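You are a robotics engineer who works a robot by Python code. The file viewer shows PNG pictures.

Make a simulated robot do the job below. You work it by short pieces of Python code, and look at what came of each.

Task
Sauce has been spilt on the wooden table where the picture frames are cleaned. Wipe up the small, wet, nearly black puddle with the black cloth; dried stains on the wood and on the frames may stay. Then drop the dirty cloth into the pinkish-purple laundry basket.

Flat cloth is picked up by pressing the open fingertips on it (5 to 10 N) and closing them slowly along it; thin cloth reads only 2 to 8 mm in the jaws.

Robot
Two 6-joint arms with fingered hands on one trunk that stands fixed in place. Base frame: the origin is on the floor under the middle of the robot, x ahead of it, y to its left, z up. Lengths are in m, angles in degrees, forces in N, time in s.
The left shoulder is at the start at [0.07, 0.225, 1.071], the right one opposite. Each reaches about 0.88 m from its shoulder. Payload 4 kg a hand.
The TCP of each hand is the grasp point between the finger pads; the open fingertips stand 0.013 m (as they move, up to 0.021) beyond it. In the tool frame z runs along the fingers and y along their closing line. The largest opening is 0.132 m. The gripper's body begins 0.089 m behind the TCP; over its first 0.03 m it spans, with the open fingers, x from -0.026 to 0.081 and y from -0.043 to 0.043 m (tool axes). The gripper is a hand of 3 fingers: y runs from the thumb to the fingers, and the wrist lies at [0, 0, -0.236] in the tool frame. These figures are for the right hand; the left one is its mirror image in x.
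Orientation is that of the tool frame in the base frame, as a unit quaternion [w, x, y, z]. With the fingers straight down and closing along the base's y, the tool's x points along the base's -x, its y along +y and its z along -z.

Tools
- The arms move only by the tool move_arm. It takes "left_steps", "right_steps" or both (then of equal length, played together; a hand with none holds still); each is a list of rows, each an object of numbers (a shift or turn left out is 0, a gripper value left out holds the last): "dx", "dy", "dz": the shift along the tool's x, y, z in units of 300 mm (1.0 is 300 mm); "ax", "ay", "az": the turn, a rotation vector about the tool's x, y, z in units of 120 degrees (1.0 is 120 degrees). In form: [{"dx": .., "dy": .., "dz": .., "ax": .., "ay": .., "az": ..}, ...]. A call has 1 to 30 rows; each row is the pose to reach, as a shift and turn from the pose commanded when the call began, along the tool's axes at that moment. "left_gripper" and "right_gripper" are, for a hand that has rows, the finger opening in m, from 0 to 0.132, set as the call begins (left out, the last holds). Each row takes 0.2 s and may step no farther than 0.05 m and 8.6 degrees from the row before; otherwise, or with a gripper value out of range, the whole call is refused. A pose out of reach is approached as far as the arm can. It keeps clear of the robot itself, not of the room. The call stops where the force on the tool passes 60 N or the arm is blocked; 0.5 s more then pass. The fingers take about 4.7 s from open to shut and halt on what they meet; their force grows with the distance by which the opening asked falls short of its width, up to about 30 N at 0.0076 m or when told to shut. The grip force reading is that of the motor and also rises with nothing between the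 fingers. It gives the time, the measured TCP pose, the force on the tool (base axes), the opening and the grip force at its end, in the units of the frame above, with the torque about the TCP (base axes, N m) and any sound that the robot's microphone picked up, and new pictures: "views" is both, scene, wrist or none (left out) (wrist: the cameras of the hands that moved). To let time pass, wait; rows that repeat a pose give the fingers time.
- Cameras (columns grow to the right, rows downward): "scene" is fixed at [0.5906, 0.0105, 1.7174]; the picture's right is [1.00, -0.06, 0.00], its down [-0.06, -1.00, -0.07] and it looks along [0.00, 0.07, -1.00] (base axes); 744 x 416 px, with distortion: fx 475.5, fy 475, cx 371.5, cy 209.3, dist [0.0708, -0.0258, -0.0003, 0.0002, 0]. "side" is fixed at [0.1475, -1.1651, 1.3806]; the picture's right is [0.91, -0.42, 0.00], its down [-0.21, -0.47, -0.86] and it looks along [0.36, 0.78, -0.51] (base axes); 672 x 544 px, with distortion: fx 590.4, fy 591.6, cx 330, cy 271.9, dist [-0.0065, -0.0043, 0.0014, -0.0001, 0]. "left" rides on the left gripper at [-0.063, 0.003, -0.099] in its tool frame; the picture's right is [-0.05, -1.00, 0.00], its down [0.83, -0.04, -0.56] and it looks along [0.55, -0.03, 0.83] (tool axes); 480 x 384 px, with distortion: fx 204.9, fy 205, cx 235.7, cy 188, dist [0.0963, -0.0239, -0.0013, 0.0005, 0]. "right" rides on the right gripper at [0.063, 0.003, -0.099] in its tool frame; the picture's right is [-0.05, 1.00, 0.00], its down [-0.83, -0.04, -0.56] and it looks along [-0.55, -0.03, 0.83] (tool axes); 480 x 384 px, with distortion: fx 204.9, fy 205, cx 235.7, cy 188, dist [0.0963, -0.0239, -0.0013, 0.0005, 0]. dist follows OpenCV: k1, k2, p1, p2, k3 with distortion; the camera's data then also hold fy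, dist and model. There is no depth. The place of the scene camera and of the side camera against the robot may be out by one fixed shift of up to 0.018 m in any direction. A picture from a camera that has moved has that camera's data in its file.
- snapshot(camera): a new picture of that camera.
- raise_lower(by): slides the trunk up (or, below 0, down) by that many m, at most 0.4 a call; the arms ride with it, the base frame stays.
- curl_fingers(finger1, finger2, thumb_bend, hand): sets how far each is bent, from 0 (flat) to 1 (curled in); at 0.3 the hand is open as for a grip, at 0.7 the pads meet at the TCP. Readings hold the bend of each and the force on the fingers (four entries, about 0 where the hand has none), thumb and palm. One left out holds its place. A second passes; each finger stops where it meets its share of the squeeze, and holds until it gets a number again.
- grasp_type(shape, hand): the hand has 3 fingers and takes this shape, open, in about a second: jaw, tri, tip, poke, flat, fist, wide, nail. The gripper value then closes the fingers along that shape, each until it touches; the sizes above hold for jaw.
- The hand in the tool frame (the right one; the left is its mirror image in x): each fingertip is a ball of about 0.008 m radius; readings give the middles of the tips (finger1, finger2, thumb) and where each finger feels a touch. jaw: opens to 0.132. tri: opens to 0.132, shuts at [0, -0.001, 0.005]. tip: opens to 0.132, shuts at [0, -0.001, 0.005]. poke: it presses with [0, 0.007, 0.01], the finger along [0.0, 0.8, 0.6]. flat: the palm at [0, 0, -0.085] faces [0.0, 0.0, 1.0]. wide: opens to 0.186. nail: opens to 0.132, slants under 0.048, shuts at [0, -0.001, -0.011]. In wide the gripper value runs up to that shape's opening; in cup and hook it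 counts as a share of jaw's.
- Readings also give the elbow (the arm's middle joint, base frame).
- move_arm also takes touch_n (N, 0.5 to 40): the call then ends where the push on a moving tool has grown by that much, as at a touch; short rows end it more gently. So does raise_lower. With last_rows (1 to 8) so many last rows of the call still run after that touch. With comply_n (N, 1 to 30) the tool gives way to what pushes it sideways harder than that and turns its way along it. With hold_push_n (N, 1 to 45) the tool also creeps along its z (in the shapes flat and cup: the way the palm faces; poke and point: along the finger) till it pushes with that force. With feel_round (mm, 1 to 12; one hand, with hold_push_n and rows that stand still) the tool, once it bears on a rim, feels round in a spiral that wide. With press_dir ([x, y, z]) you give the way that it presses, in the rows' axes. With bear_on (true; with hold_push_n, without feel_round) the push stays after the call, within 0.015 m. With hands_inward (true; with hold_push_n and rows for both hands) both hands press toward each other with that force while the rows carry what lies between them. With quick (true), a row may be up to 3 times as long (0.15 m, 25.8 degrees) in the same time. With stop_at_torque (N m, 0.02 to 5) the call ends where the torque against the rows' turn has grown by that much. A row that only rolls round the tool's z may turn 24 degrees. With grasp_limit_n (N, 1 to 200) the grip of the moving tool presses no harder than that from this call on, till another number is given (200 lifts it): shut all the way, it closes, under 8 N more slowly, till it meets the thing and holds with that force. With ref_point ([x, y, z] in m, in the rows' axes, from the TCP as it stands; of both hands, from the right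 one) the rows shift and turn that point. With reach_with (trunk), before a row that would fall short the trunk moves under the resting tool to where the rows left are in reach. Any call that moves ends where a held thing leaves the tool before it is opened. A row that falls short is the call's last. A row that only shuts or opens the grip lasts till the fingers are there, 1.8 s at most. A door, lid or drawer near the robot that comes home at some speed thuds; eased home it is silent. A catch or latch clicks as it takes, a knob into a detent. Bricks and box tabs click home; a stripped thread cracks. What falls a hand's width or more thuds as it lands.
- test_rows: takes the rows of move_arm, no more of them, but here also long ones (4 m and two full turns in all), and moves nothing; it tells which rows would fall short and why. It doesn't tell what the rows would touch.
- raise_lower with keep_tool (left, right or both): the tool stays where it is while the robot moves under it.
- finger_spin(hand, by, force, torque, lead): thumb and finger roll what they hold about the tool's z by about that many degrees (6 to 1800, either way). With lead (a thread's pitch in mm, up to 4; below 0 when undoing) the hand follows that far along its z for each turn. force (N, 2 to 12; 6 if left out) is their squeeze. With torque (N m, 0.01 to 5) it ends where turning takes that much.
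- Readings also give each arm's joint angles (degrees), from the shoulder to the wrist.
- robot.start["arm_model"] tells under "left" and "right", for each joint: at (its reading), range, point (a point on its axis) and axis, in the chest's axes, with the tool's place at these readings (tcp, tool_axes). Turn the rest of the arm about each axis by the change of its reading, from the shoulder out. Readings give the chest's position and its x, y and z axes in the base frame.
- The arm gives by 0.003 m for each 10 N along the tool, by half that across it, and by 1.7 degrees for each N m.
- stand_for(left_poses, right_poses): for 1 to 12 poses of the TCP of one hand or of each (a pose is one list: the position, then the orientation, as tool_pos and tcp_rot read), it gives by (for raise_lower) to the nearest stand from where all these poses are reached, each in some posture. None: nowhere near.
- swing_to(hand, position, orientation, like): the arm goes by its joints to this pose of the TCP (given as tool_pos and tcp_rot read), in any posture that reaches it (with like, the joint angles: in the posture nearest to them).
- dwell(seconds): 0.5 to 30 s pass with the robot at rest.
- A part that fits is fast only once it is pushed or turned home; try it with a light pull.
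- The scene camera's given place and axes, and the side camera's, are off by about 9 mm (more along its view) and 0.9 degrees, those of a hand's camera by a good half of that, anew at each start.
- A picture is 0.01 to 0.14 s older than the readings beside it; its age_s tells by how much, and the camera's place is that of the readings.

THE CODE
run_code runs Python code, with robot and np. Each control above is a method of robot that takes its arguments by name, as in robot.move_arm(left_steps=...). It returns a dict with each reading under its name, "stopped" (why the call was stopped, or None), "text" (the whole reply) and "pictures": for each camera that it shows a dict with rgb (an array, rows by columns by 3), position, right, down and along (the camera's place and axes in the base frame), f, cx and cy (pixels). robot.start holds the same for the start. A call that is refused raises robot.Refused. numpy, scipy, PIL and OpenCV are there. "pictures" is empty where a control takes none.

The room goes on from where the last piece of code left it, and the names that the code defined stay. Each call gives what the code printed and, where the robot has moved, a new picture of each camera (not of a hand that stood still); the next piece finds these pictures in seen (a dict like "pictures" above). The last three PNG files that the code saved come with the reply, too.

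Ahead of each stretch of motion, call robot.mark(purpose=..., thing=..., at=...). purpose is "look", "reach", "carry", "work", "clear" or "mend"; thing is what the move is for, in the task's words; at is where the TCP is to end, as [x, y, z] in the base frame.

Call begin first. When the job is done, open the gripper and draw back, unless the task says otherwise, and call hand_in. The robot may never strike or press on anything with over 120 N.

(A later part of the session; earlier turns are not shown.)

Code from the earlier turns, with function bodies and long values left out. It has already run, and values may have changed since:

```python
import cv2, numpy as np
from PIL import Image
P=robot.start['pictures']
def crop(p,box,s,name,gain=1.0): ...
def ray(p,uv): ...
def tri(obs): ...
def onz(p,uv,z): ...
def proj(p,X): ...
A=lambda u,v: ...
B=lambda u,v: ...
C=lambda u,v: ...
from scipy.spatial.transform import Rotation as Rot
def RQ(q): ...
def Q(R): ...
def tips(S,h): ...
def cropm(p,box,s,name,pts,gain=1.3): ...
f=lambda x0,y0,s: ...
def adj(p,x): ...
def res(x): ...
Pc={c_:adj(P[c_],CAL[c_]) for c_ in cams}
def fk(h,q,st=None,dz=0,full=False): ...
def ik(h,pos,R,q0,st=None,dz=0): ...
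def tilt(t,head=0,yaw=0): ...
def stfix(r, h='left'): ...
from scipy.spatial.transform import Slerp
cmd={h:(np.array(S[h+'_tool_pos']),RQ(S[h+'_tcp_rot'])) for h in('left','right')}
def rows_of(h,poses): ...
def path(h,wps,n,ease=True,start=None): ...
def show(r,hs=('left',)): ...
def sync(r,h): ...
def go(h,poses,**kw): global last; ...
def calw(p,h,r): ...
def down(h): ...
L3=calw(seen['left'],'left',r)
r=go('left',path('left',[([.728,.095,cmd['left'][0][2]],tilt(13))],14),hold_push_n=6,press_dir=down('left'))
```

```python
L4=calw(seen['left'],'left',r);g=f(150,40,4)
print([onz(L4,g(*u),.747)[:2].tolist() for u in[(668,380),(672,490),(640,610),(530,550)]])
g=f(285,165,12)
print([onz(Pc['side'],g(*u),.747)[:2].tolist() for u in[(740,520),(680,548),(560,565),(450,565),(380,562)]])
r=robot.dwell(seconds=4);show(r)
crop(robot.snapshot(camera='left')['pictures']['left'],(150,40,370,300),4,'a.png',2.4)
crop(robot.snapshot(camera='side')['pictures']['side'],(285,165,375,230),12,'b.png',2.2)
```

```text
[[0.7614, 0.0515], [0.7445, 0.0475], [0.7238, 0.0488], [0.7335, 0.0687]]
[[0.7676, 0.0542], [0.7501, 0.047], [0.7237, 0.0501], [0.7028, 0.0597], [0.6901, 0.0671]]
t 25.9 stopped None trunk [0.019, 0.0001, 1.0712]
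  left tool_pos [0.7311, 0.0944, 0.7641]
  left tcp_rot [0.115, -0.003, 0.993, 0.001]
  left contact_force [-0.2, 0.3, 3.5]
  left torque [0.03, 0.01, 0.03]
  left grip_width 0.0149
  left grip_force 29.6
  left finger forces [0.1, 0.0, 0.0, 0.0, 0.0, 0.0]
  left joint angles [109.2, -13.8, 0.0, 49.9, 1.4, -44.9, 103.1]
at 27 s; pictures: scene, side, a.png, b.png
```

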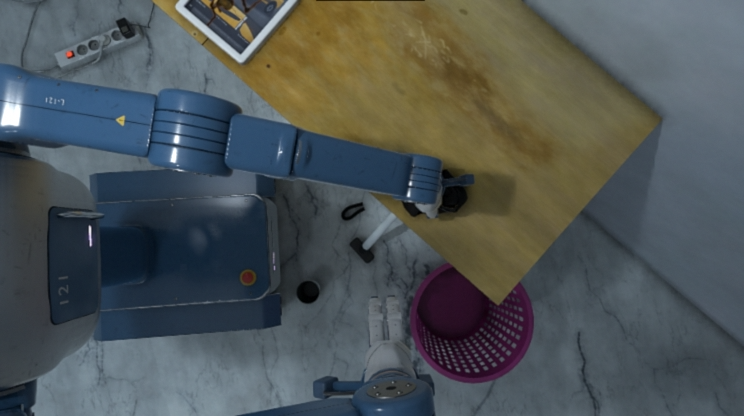

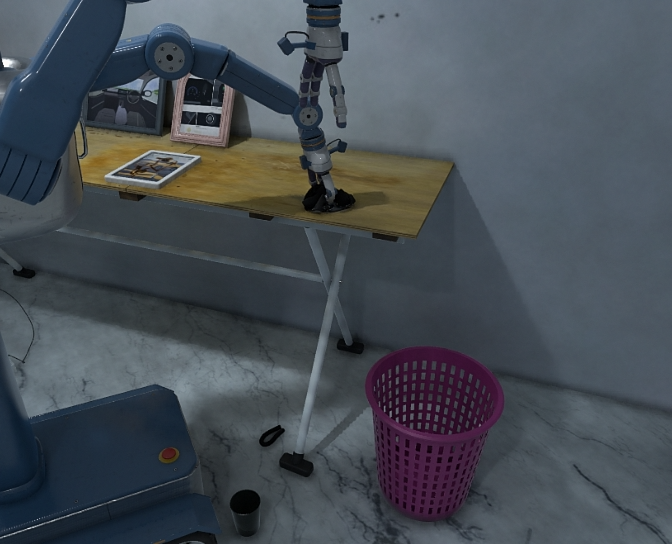

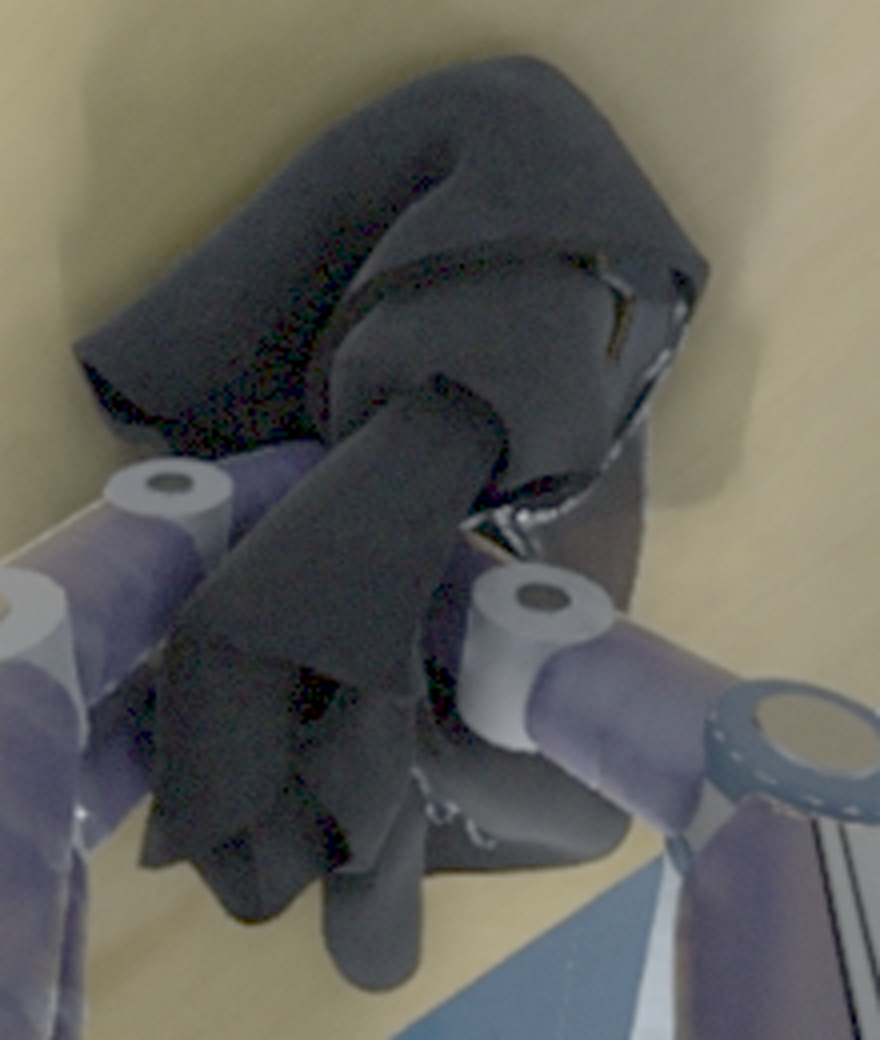

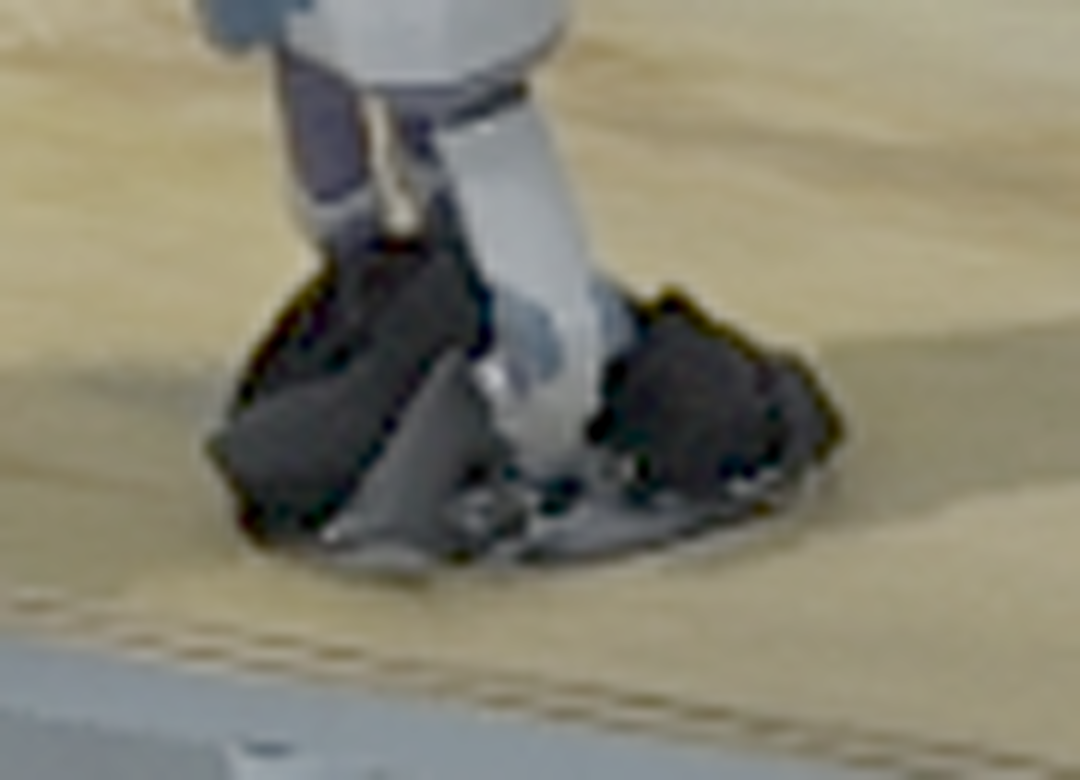

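```python
sync(r,'left')
Rw=tilt(15,-10)
print(robot.test_rows(left_steps=rows_of('left',[([.733,.075,.805],tilt(14,-5)),([.735,.03,.78],Rw),([.735,.03,.76],Rw),([.75,.09,.76],Rw),([.75,.15,.76],Rw)]))['text'])
robot.mark(purpose='work',thing='puddle of sauce',at=[.735,.035,.763])
r=go('left',path('left',[([.731,.092,.79],tilt(13.5,-2)),([.733,.075,.808],tilt(14,-5))],4))
crop(robot.snapshot(camera='left')['pictures']['left'],(150,40,370,300),4,'a.png',2.4)
crop(robot.snapshot(camera='side')['pictures']['side'],(285,165,375,230),12,'b.png',2.2)
```

```text
every row is in reach
left fingertips at the last pose, as now bent (base frame): [[0.762, 0.159, 0.755], [0.738, 0.157, 0.752], [0.749, 0.138, 0.757]]
t 31.7 stopped None trunk [0.0195, 0.0002, 1.0711]
  left tool_pos [0.7299, 0.0757, 0.8064]
  left tcp_rot [0.119, 0.002, 0.993, -0.01]
  left contact_force [0.0, -1.3, -0.6]
  left torque [-0.01, -0.04, 0.04]
  left grip_width 0.0148
  left grip_force 29.9
  left finger forces [0.0, 0.1, 0.0, 0.0, 0.1, 0.0]
  left joint angles [114.1, -15.5, 0.0, 51.6, 5.1, -47.1, 101.8]
  > left joints allow a turn about the tool's z of: [270.0, -70.0]
at 33 s; pictures: scene, left, side, a.png, b.png
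```

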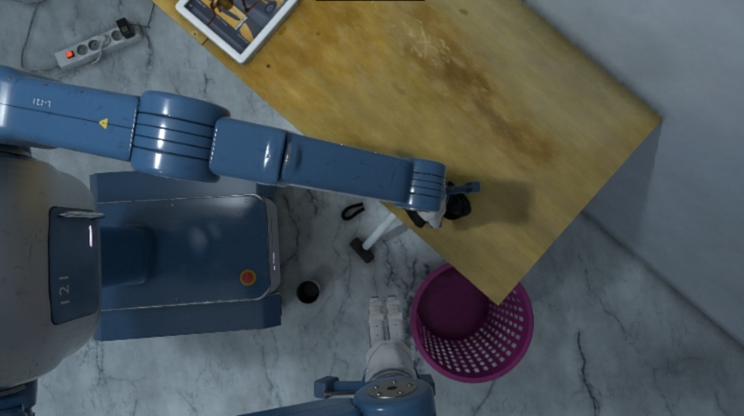

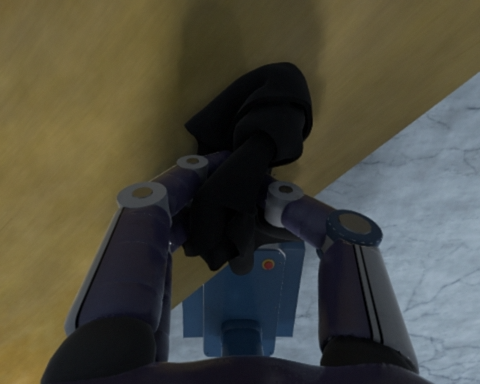

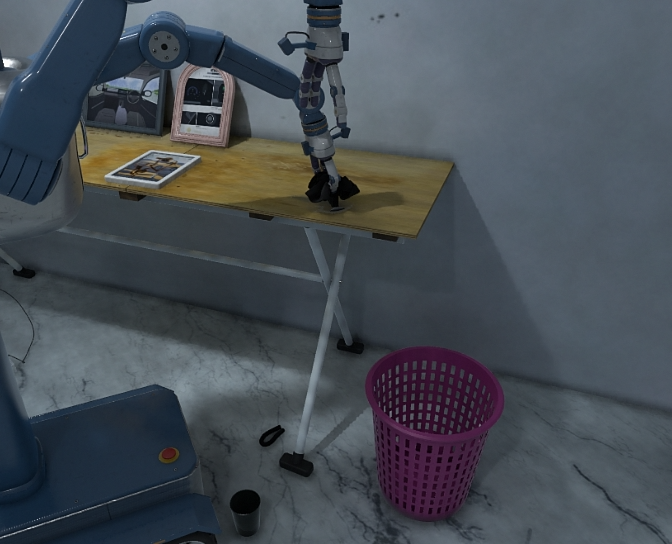

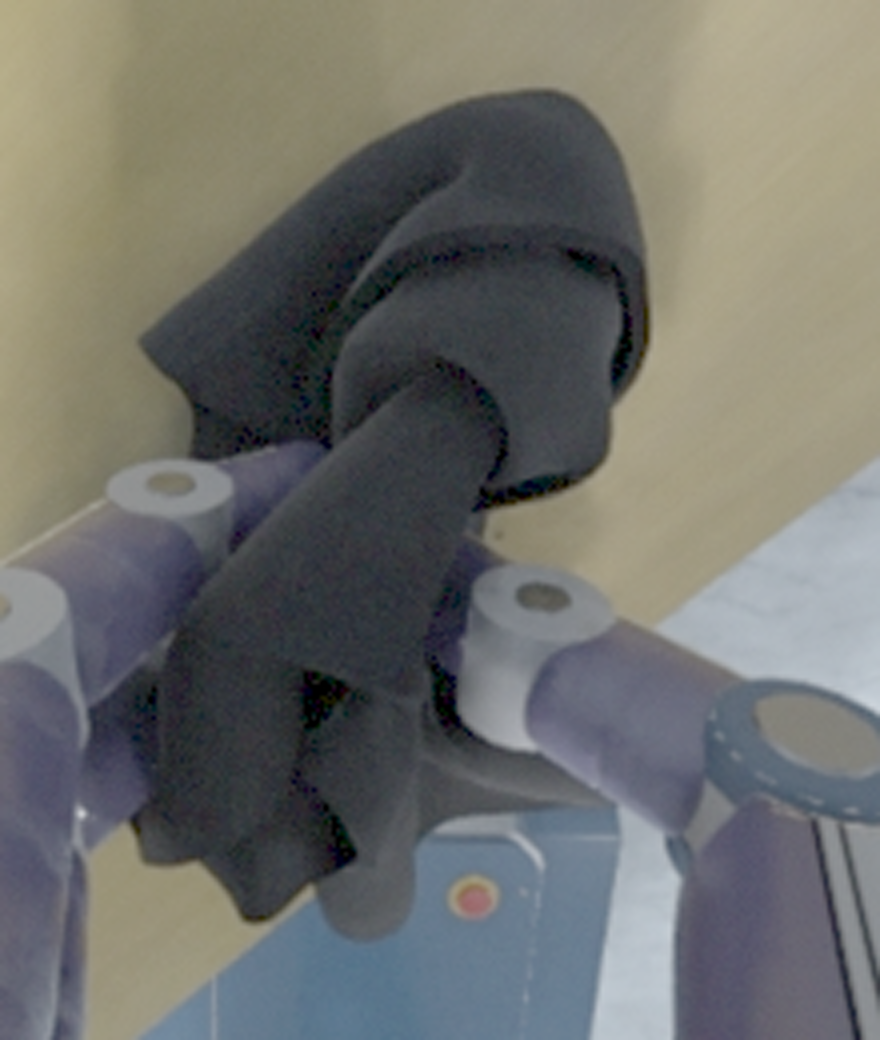

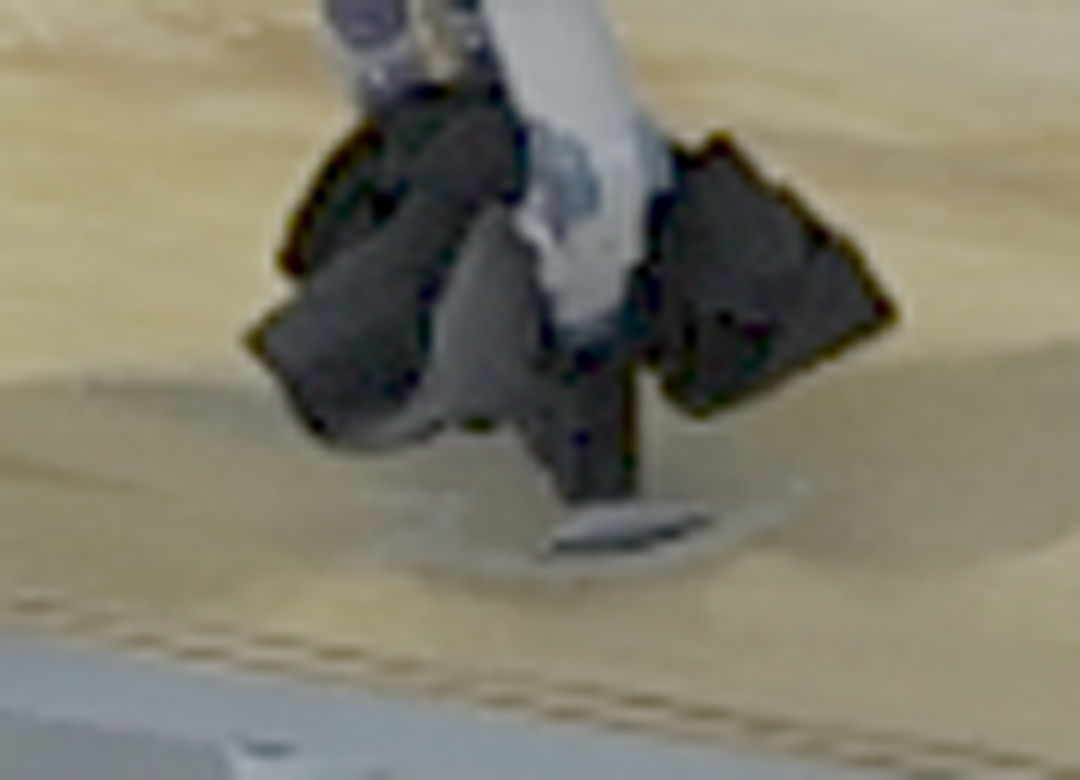

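```python
g=f(285,165,12)
print([onz(Pc['side'],g(*u),.747)[:2].tolist() for u in[(545,548),(715,515),(625,525),(800,490),(360,550),(580,580),(440,495)]])
r=go('left',path('left',[([.736,.048,.80],tilt(14.6,-8)),([.738,.034,.778],Rw)],4))
r=go('left',[([.738,.034,z],Rw) for z in(.772,.767,.763,.759,.755)],touch_n=3)
z=cmd['left'][0][2]
robot.mark(purpose='work',thing='puddle of sauce',at=[.735,.105,.763])
r=go('left',path('left',[([.735,.105,z],Rw)],22,ease=False),hold_push_n=6,press_dir=down('left'))
crop(robot.snapshot(camera='left')['pictures']['left'],(130,40,400,300),4,'a.png',2.4)
crop(robot.snapshot(camera='side')['pictures']['side'],(285,165,375,230),12,'b.png',2.2)
```

```text
[[0.7243, 0.0589], [0.7639, 0.0586], [0.7445, 0.0621], [0.786, 0.0623], [0.6887, 0.0742], [0.7244, 0.0418], [0.7151, 0.0921]]
t 34.1 stopped None trunk [0.0196, 0.0, 1.0711]
  left tool_pos [0.7364, 0.0336, 0.7747]
  left tcp_rot [0.125, 0.002, 0.992, -0.023]
  left contact_force [0.6, -0.8, -0.1]
  left torque [-0.02, -0.04, 0.04]
  left grip_width 0.0148
  left grip_force 30.0
  left finger forces [0.0, 0.1, 0.0, 0.0, 0.1, 0.0]
  left joint angles [107.2, -18.2, 0.0, 43.0, 4.1, -47.7, 105.7]
  > left joints allow a turn about the tool's z of: [280.0, -60.0]
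t 35.6 stopped stopped in row 4 (left hand): the force on the tool changed by as much as was asked; the commanded pose now lies on the row's line, as far along as the tool got trunk [0.0193, 0.0002, 1.071]
  left tool_pos [0.7362, 0.0344, 0.7667]
  left tcp_rot [0.129, 0.0, 0.991, -0.024]
  left contact_force [-0.1, 0.6, 1.7]
  left torque [0.01, -0.01, 0.02]
  left grip_width 0.0148
  left grip_force 29.8
  left finger forces [0.1, 0.0, 0.0, 0.0, 0.1, 0.1]
  left joint angles [106.3, -18.2, 0.0, 43.1, 3.9, -46.6, 105.8]
  > left joints allow a turn about the tool's z of: [280.0, -60.0]
  > stopped in row 4 (left hand): the force on the tool changed by as much as was asked; the commanded pose now lies on the row's line, as far along as the tool got
t 40.6 stopped None trunk [0.0205, -0.0004, 1.0706]
  left tool_pos [0.7347, 0.1035, 0.7642]
  left tcp_rot [0.127, -0.001, 0.992, -0.023]
  left contact_force [-0.2, -3.3, 6.4]
  left torque [-0.01, 0.03, 0.02]
  left grip_width 0.0149
  left grip_force 29.9
  left finger forces [0.1, 0.1, 0.0, 0.0, 0.0, 0.1]
  left joint angles [109.8, -11.7, 0.0, 51.9, 5.3, -41.7, 98.2]
  > left joints allow a turn about the tool's z of: [270.0, -70.0]
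at 42 s; pictures: scene, left, side, a.png, b.png
```

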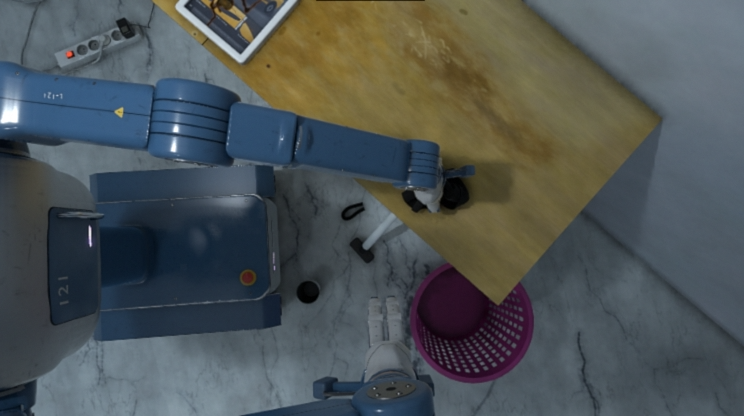

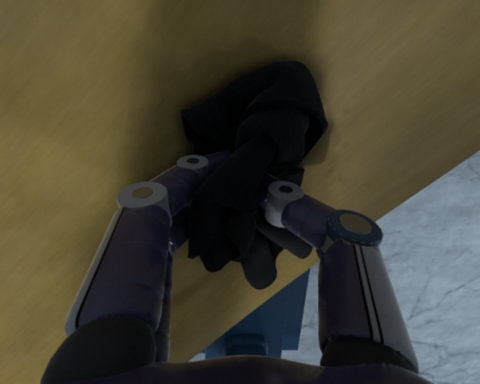

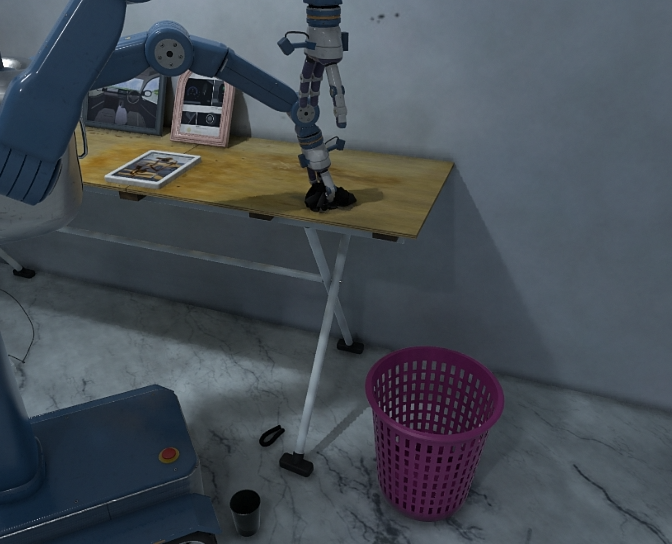

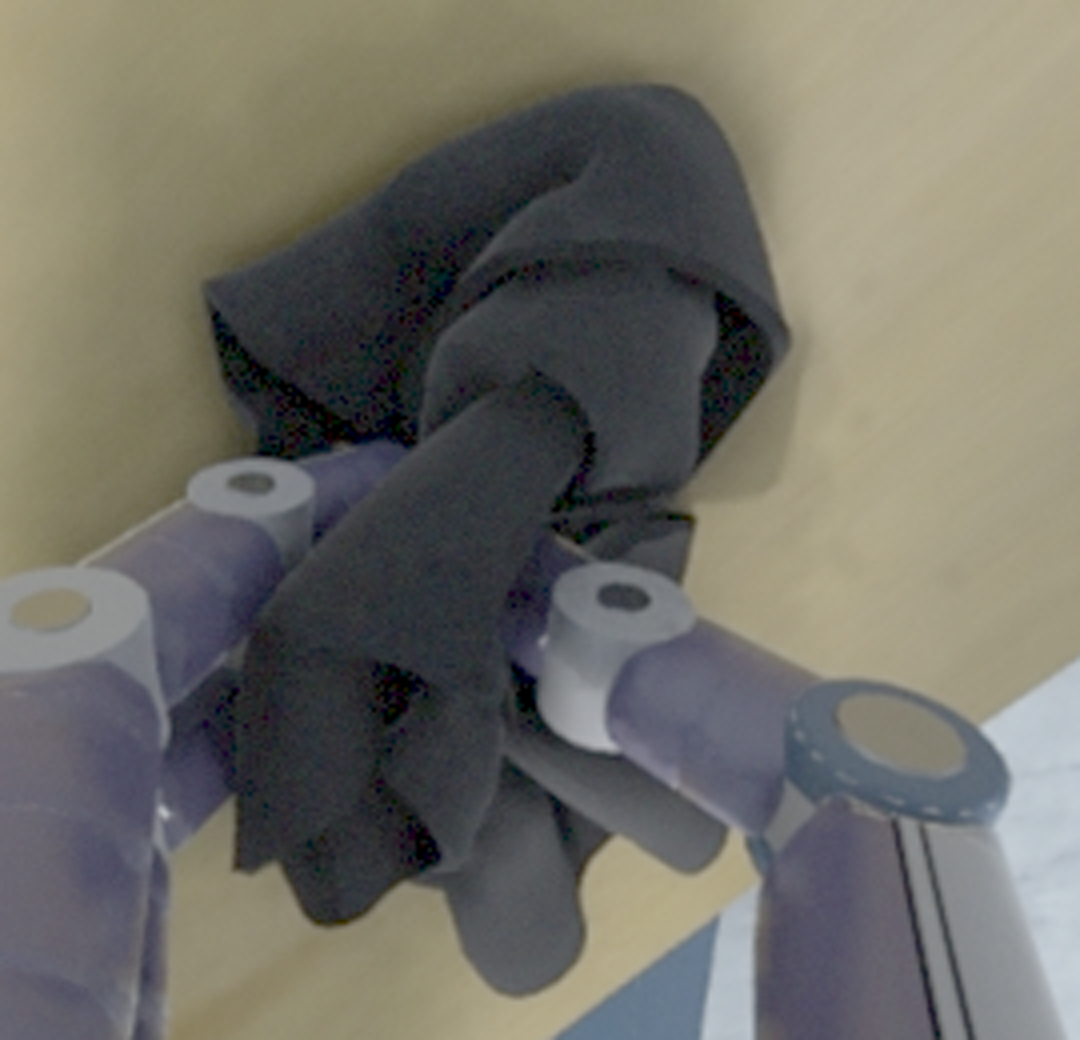

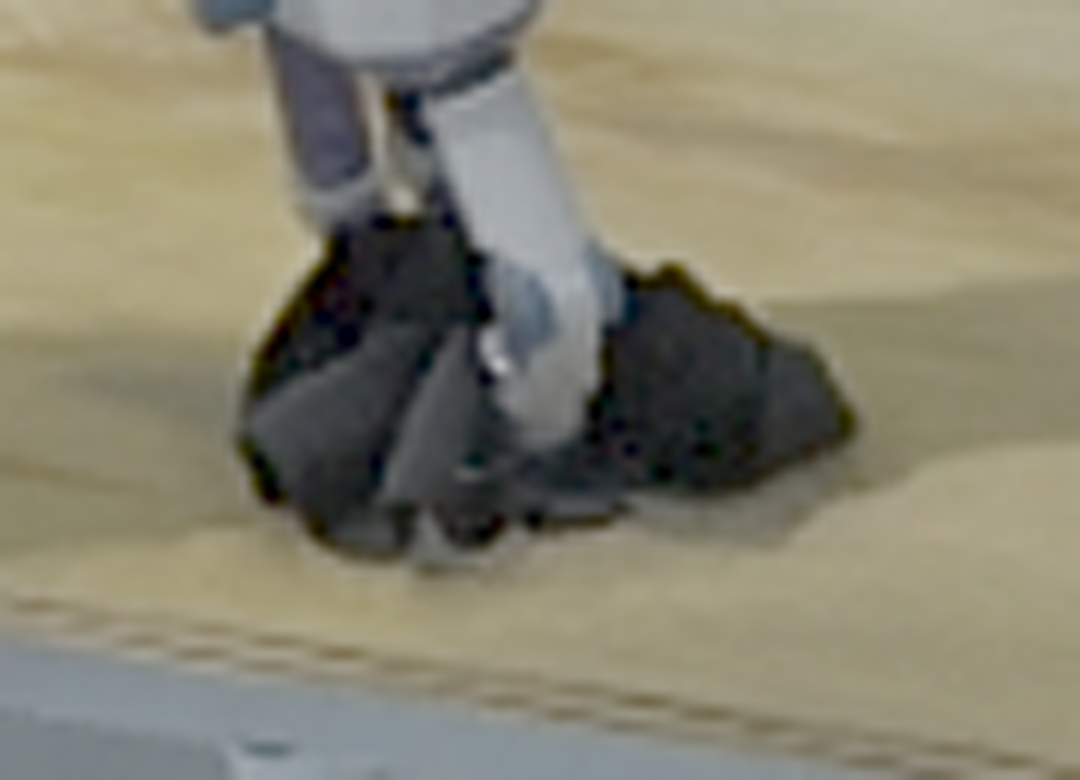

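```python
z=cmd['left'][0][2]
robot.mark(purpose='work',thing='puddle of sauce',at=[.722,.195,.763])
r=go('left',path('left',[([.722,.195,z],Rw)],18,ease=False),hold_push_n=6,press_dir=down('left'))
crop(robot.snapshot(camera='left')['pictures']['left'],(130,30,480,290),3,'a.png',2.0)
crop(robot.snapshot(camera='side')['pictures']['side'],(275,160,375,230),11,'b.png',1.6)
crop(robot.snapshot(camera='scene')['pictures']['scene'],(375,105,490,245),7,'c.png',1.4)
```

```text
t 46.7 stopped None trunk [0.0204, -0.0006, 1.0706]
  left tool_pos [0.7232, 0.1959, 0.7646]
  left tcp_rot [0.126, 0.0, 0.992, -0.025]
  left contact_force [1.1, -2.9, 5.8]
  left torque [0.0, 0.04, 0.06]
  left grip_width 0.0147
  left grip_force 30.2
  left finger forces [0.0, 0.1, 0.1, 0.1, 0.0, 0.1]
  left joint angles [114.2, -2.0, 0.0, 62.0, 5.2, -36.6, 88.1]
  > left joints allow a turn about the tool's z of: [260.0, -80.0]
at 48 s; pictures: scene, left, side, a.png, b.png, c.png
```

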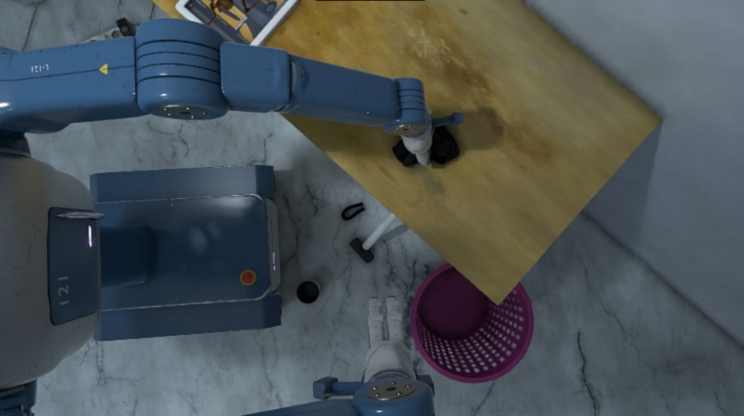

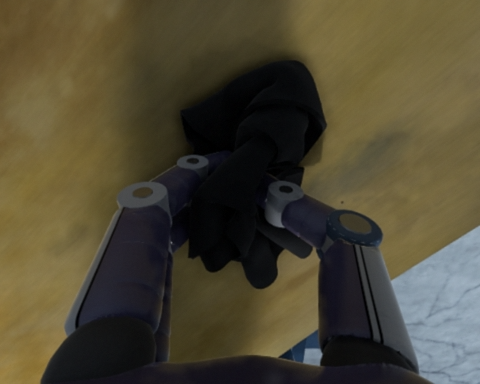

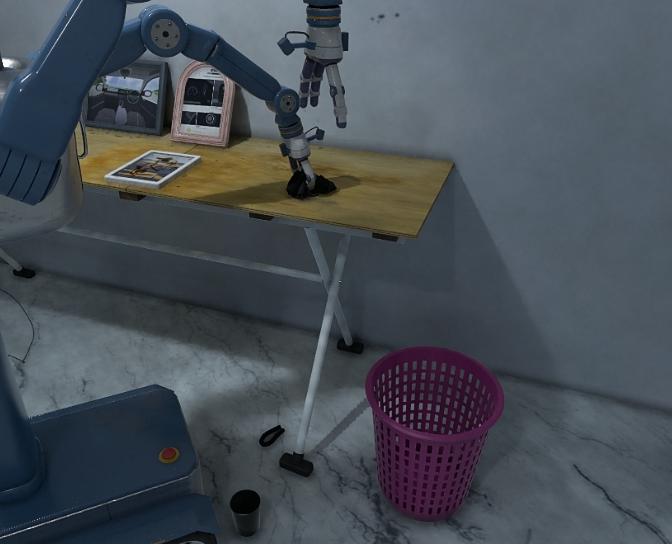

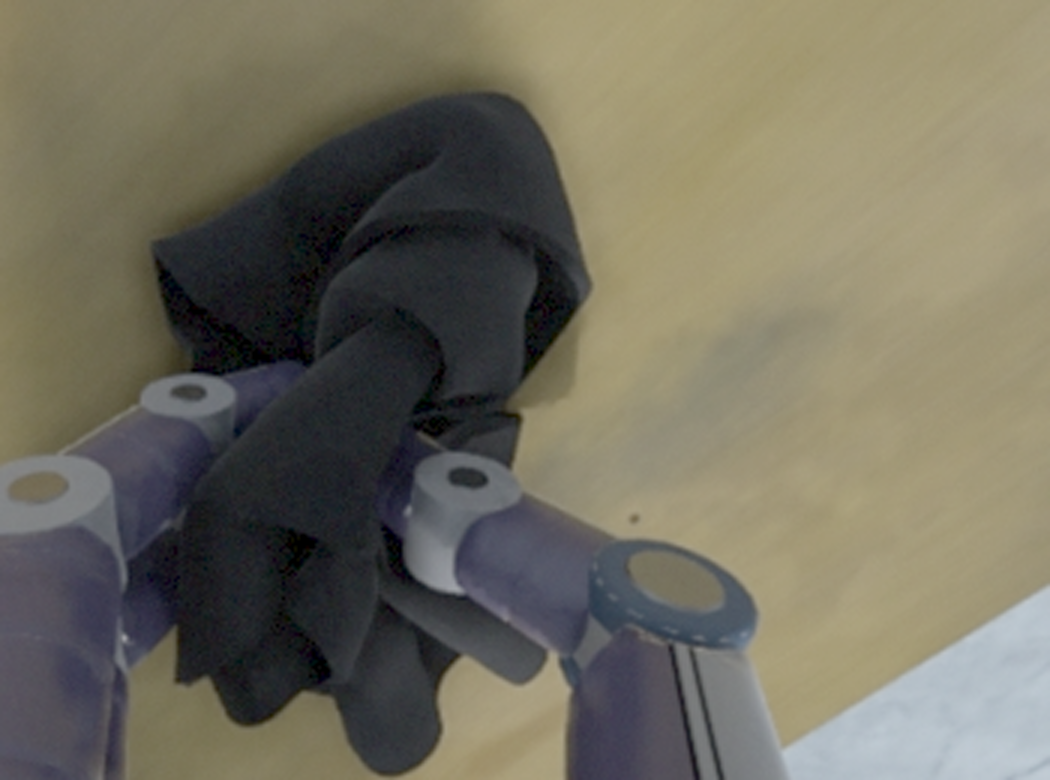

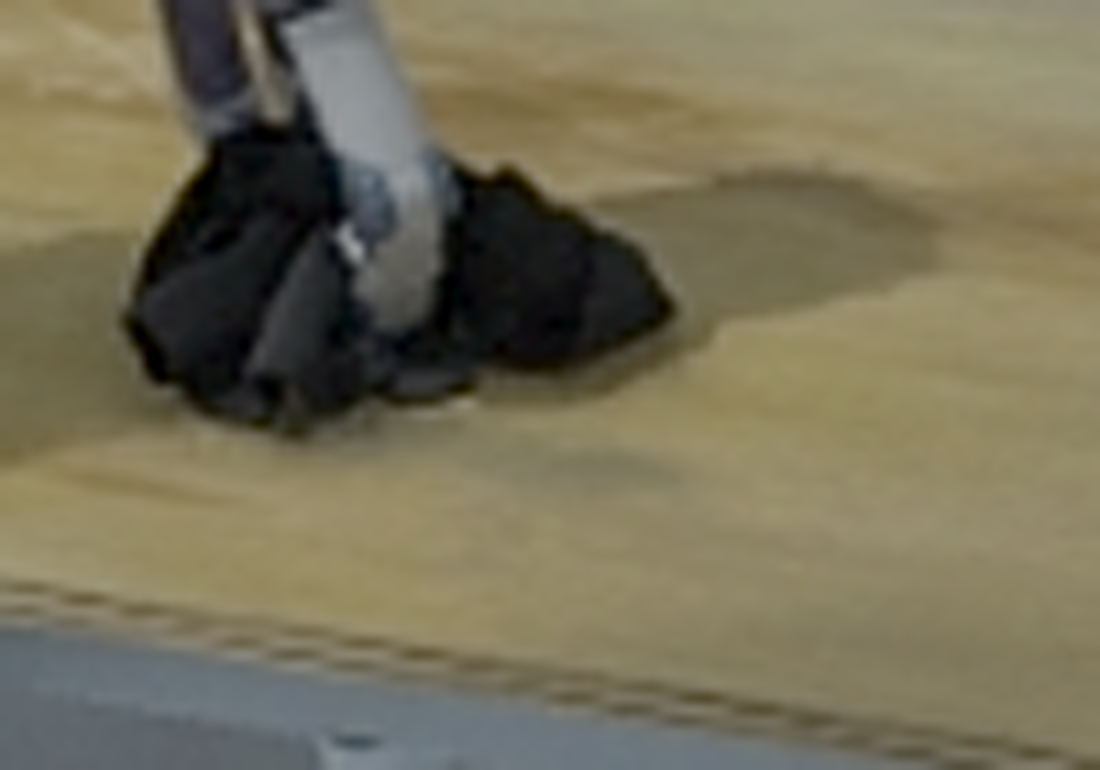

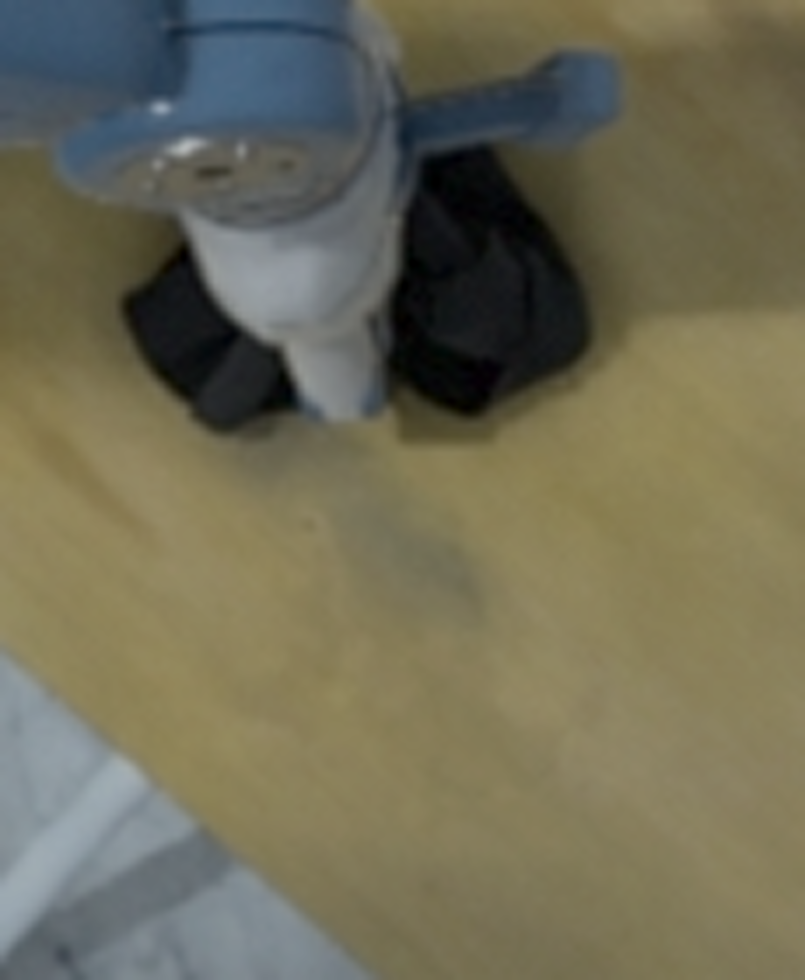

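```python
L5=calw(seen['left'],'left',r);print(onz(L5,(341,202.5),.747))
def avg(c_,n=4):
    ps=[robot.snapshot(camera=c_)['pictures'][c_] for _ in range(n)]
    q=dict(ps[0]);q['rgb']=np.mean([p['rgb'].astype(float) for p in ps],0);return q
def diff(c_,box,s,name,now=None):
    now=now or avg(c_)
    A_=P[c_]['rgb'][box[1]:box[3],box[0]:box[2]].astype(float);B_=now['rgb'][box[1]:box[3],box[0]:box[2]].astype(float)
    rt=cv2.GaussianBlur(B_.mean(2),(0,0),.7)/cv2.GaussianBlur(A_.mean(2),(0,0),.7);rt/=np.median(rt)
    D=np.repeat((128+(rt-1)*900).clip(0,255)[...,None],3,2)
    im=np.hstack([A_*1.4,B_*1.4,D]).clip(0,255).astype(np.uint8)
    Image.fromarray(cv2.resize(im,None,fx=s,fy=s,interpolation=cv2.INTER_CUBIC)).save(name)
diff('scene',(385,125,480,245),5,'a.png')
diff('side',(280,175,370,230),5,'b.png')
```

```text
[0.7081 0.1249 0.747 ]
at 48 s; pictures: a.png, b.png
```

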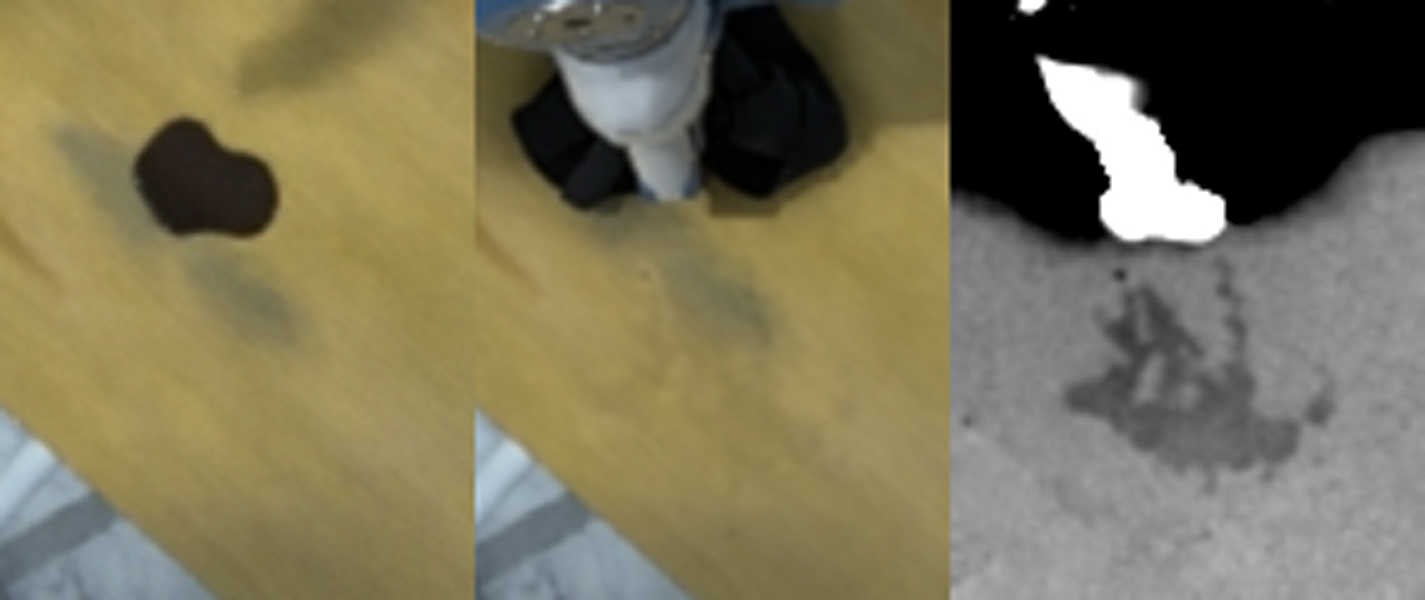

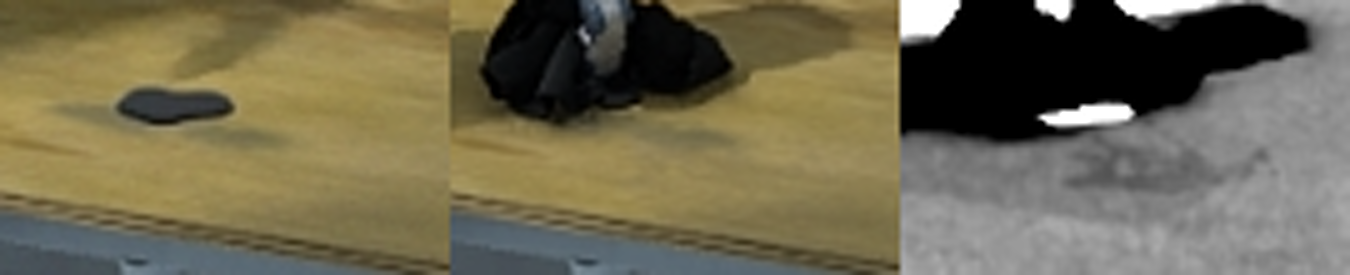

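```python
z=cmd['left'][0][2]
Rw2=tilt(19,-20)
pp=path('left',[([.711,.128,z],Rw),([.724,.07,z],tilt(16,-13)),([.757,.012,z],Rw2)],26,ease=False)
tr=robot.test_rows(left_steps=rows_of('left',pp))['text'];print(tr)
if tr.startswith('every'):
    robot.mark(purpose='work',thing='puddle of sauce',at=[.757,.012,.763])
    r=go('left',pp,hold_push_n=10,press_dir=down('left'))
    crop(robot.snapshot(camera='left')['pictures']['left'],(0,0,380,300),3,'a.png',2.0)
    diff('side',(280,175,370,230),5,'b.png')
```

```text
every row is in reach
left fingertips at the last pose, as now bent (base frame): [[0.769, 0.021, 0.759], [0.745, 0.018, 0.756], [0.756, 0.0, 0.761]]
t 53.4 stopped None trunk [0.0192, -0.0, 1.0701]
  left tool_pos [0.7561, 0.0138, 0.7654]
  left tcp_rot [0.148, 0.004, 0.988, -0.048]
  left contact_force [-2.1, 2.5, 7.6]
  left torque [0.08, 0.1, -0.01]
  left grip_width 0.0147
  left grip_force 30.2
  left finger forces [0.1, 0.1, 0.0, 0.0, 0.0, 0.0]
  left joint angles [100.5, -18.1, 0.0, 32.8, 3.8, -48.3, 105.8]
  > left hand out of reach, approached as far as the arm can: row 26 (row 26: the arm is stretched; short by 0.001 m and 0.0 degrees)
  > left joints allow a turn about the tool's z of: [0.0, 0.0]
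at 56 s; pictures: scene, left, side, a.png, b.png
```

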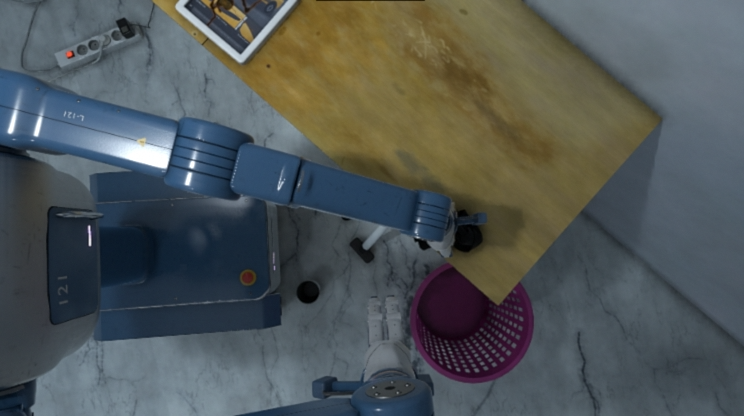

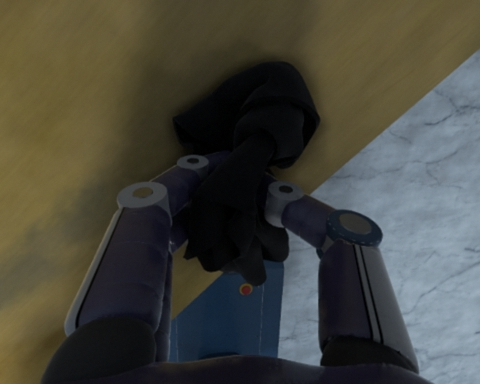

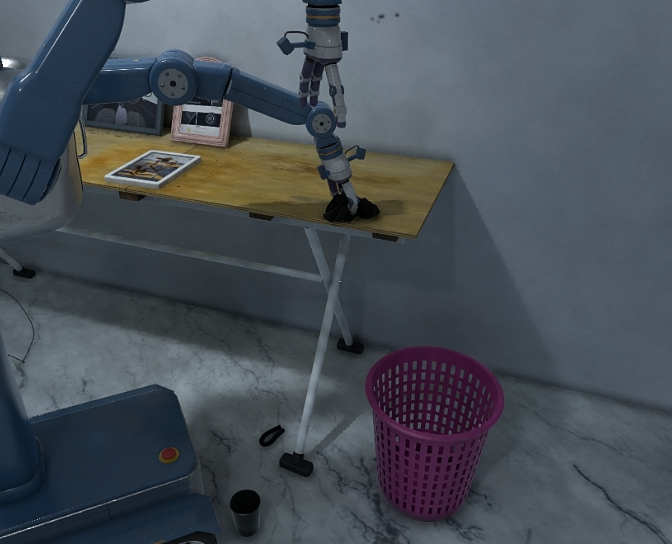

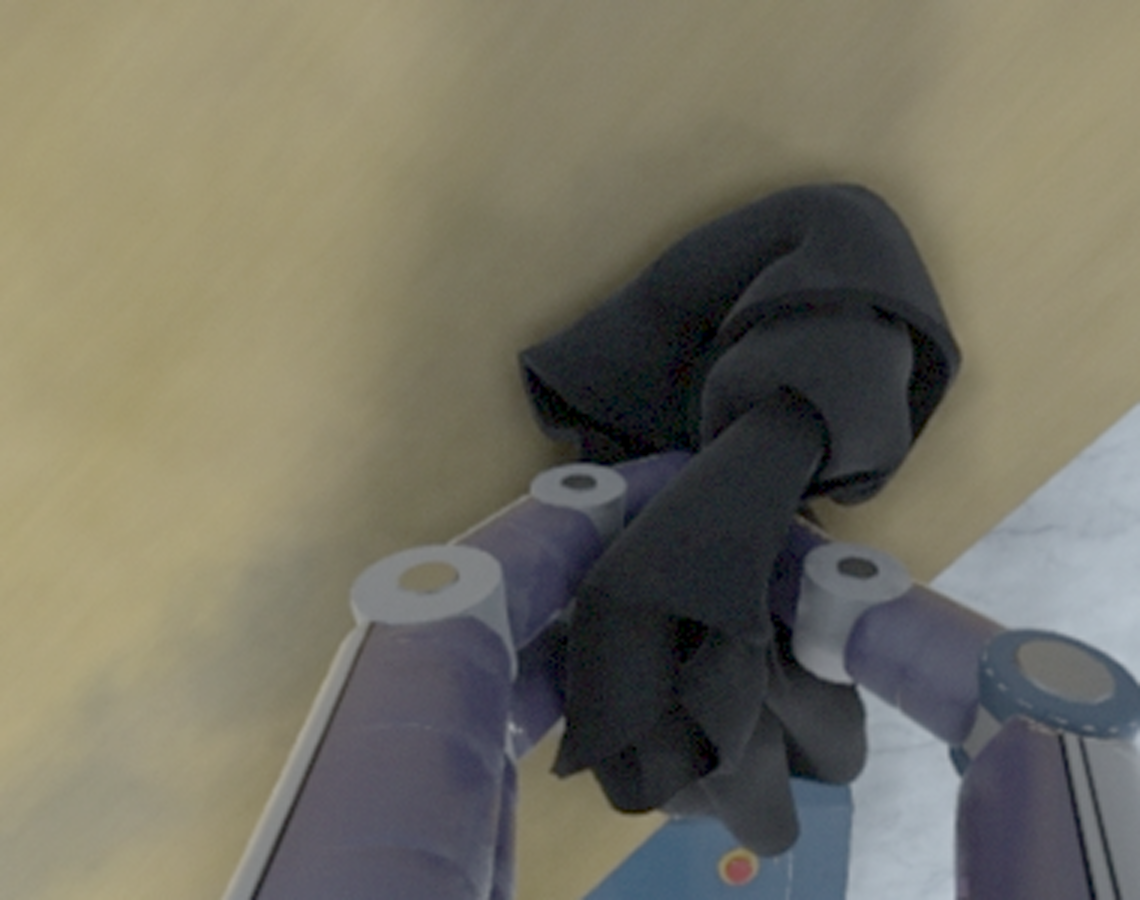

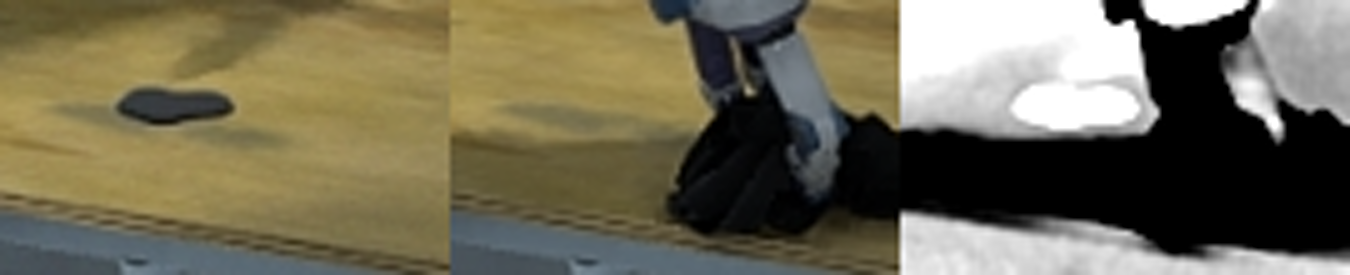

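```python
def dirv(t,hd):
    t,hd=np.radians([t,hd]);return np.array([np.sin(t)*np.cos(hd),np.sin(t)*np.sin(hd),-np.cos(t)])
def frame(z,x):
    z=z/np.linalg.norm(z);x=x-z*(x@z);x/=np.linalg.norm(x);return Rot.from_matrix(np.stack([x,np.cross(z,x),z],1))
qL,qR=r['left_joint angles'],r['right_joint angles']
SL,SR=stfix(r,'left'),stfix(r,'right')
def track(h,poses,q,st,dz=0):
    out=[]
    for p,R in poses:
        q,e=ik(h,p,R,q,st,dz);out.append(np.r_[q,e])
    return np.array(out)
np.set_printoptions(suppress=True,linewidth=160)
H=np.array([.66,.07,.97])
for zl,zr in [(dirv(35,-80),dirv(50,70)),(dirv(25,-70),dirv(60,70)),(dirv(45,-70),dirv(45,70))]:
    print('angle',np.degrees(np.arccos(zl@zr)).round())
    for lobe in(1,-1):
        RL=frame(zl,-zr*lobe)
        print(' L lobe',lobe,np.degrees((RL*cmd['left'][1].inv()).magnitude()).round(),track('left',path('left',[(H,RL)],8),qL,SL)[-1])
    G=H+frame(zl,-zr).apply([.045,0,0])
    for cam in(1,-1):
        RR=frame(zr,zl*cam)
        print(' R cam',cam,np.degrees((RR*cmd['right'][1].inv()).magnitude()).round(),track('right',path('right',[(G,RR)],8),qR,SR)[-1])
    RR=tilt(np.degrees(np.arccos(-zr[2])),70)
    print(' R noroll',track('right',path('right',[(G,RR)],8),qR,SR)[-1])
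```

```text
angle 82.0
 L lobe 1 87.0 [136.3  -2.7   0.   71.6  41.5 -62.5 149.8   0. ]
 L lobe -1 101.0 [136.3  -2.7   0.   71.6  41.5 -62.5 -30.2   0. ]
 R cam 1 98.0 [ 135.8     -16.4       0.       60.9      48.3     -63.3    -172.        0.0756]
 R cam -1 103.0 [142.9 -13.5   0.   85.7  74.9 -54.  -33.7   0. ]
 R noroll [ 142.9  -13.6    0.    85.7   74.9  -54.  -126.9    0. ]
angle 80.0
 L lobe 1 81.0 [139.4  -7.9   0.   72.8  33.7 -58.3 155.1   0. ]
 L lobe -1 102.0 [139.4  -7.9   0.   72.8  33.7 -58.3 -24.9   0. ]
 R cam 1 102.0 [ 133.      -14.        0.       59.3      52.2     -64.1    -172.        0.1018]
 R cam -1 107.0 [140.3 -10.3   0.   90.6  87.8 -56.7 -48.2   0. ]
 R noroll [ 140.3  -10.3    0.    90.6   87.8  -56.7 -142.2    0. ]
angle 83.0
 L lobe 1 95.0 [140.    0.3   0.   83.7  56.  -53.  137.8   0. ]
 L lobe -1 97.0 [140.    0.3   0.   83.7  56.  -53.  -42.1   0. ]
 R cam 1 105.0 [ 132.6     -18.1       0.       51.5      40.5     -68.     -172.        0.0817]
 R cam -1 92.0 [143.3 -15.2   0.   82.   67.7 -54.2 -35.7   0. ]
 R noroll [ 143.3  -15.2    0.    82.    67.7  -54.2 -118.5    0. ]
at 56 s; pictures: none, as the robot has not moved
```

```python
zl,zr=dirv(40,-72),dirv(48,70)
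RL=frame(zl,-zr);RR=frame(zr,-zl);H=np.array([.655,.075,.97])
mid=Slerp([0,1],Rot.concatenate([cmd['left'][1],RL]))
pp=path('left',[([.746,.02,.815],mid(.03)),(H,RL)],18)
print(track('left',pp,qL,SL)[::3])
tr=robot.test_rows(left_steps=rows_of('left',pp))['text'];print(tr)
if tr.startswith('every'):
    robot.mark(purpose='carry',thing='dirty cloth',at=H.tolist())
    r=go('left',pp)
    diff('scene',(385,115,500,265),4,'a.png')
    diff('side',(280,175,380,235),5,'b.png')
    crop(robot.snapshot(camera='right')['pictures']['right'],(240,0,480,260),4,'c.png',2.0)
```

```text
[[103.9 -18.2   0.   36.7   5.6 -47.9 105.5   0. ]
 [115.2 -17.2   0.   46.1  13.6 -51.4 107.3   0. ]
 [123.9 -13.7   0.   51.4  22.6 -58.7 116.5   0. ]
 [130.7  -9.4   0.   59.2  31.3 -61.5 127.4   0. ]
 [135.7  -5.3   0.   69.4  39.6 -59.4 135.8   0. ]
 [139.1  -2.1   0.   78.   46.3 -56.2 140.8   0. ]]
every row is in reach
left fingertips at the last pose, as now bent (base frame): [[0.646, 0.083, 0.949], [0.641, 0.066, 0.966], [0.661, 0.075, 0.965]]
t 62.0 stopped None trunk [0.0201, -0.0012, 1.0713]
  left tool_pos [0.6509, 0.077, 0.9629]
  left tcp_rot [-0.126, -0.604, 0.717, -0.324]
  left contact_force [0.0, 0.0, -0.3]
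  left torque [0.05, -0.01, -0.07]
  left grip_width 0.0114
  left grip_force 30.7
  left finger forces [0.1, 0.0, 0.0, 0.1, 0.0, 0.1]
  left joint angles [140.9, -0.4, 0.0, 84.2, 51.0, -52.8, 139.3]
  > left joints allow a turn about the tool's z of: [310.0, -30.0]
at 62 s; pictures: scene, left, side, a.png, b.png, c.png
```

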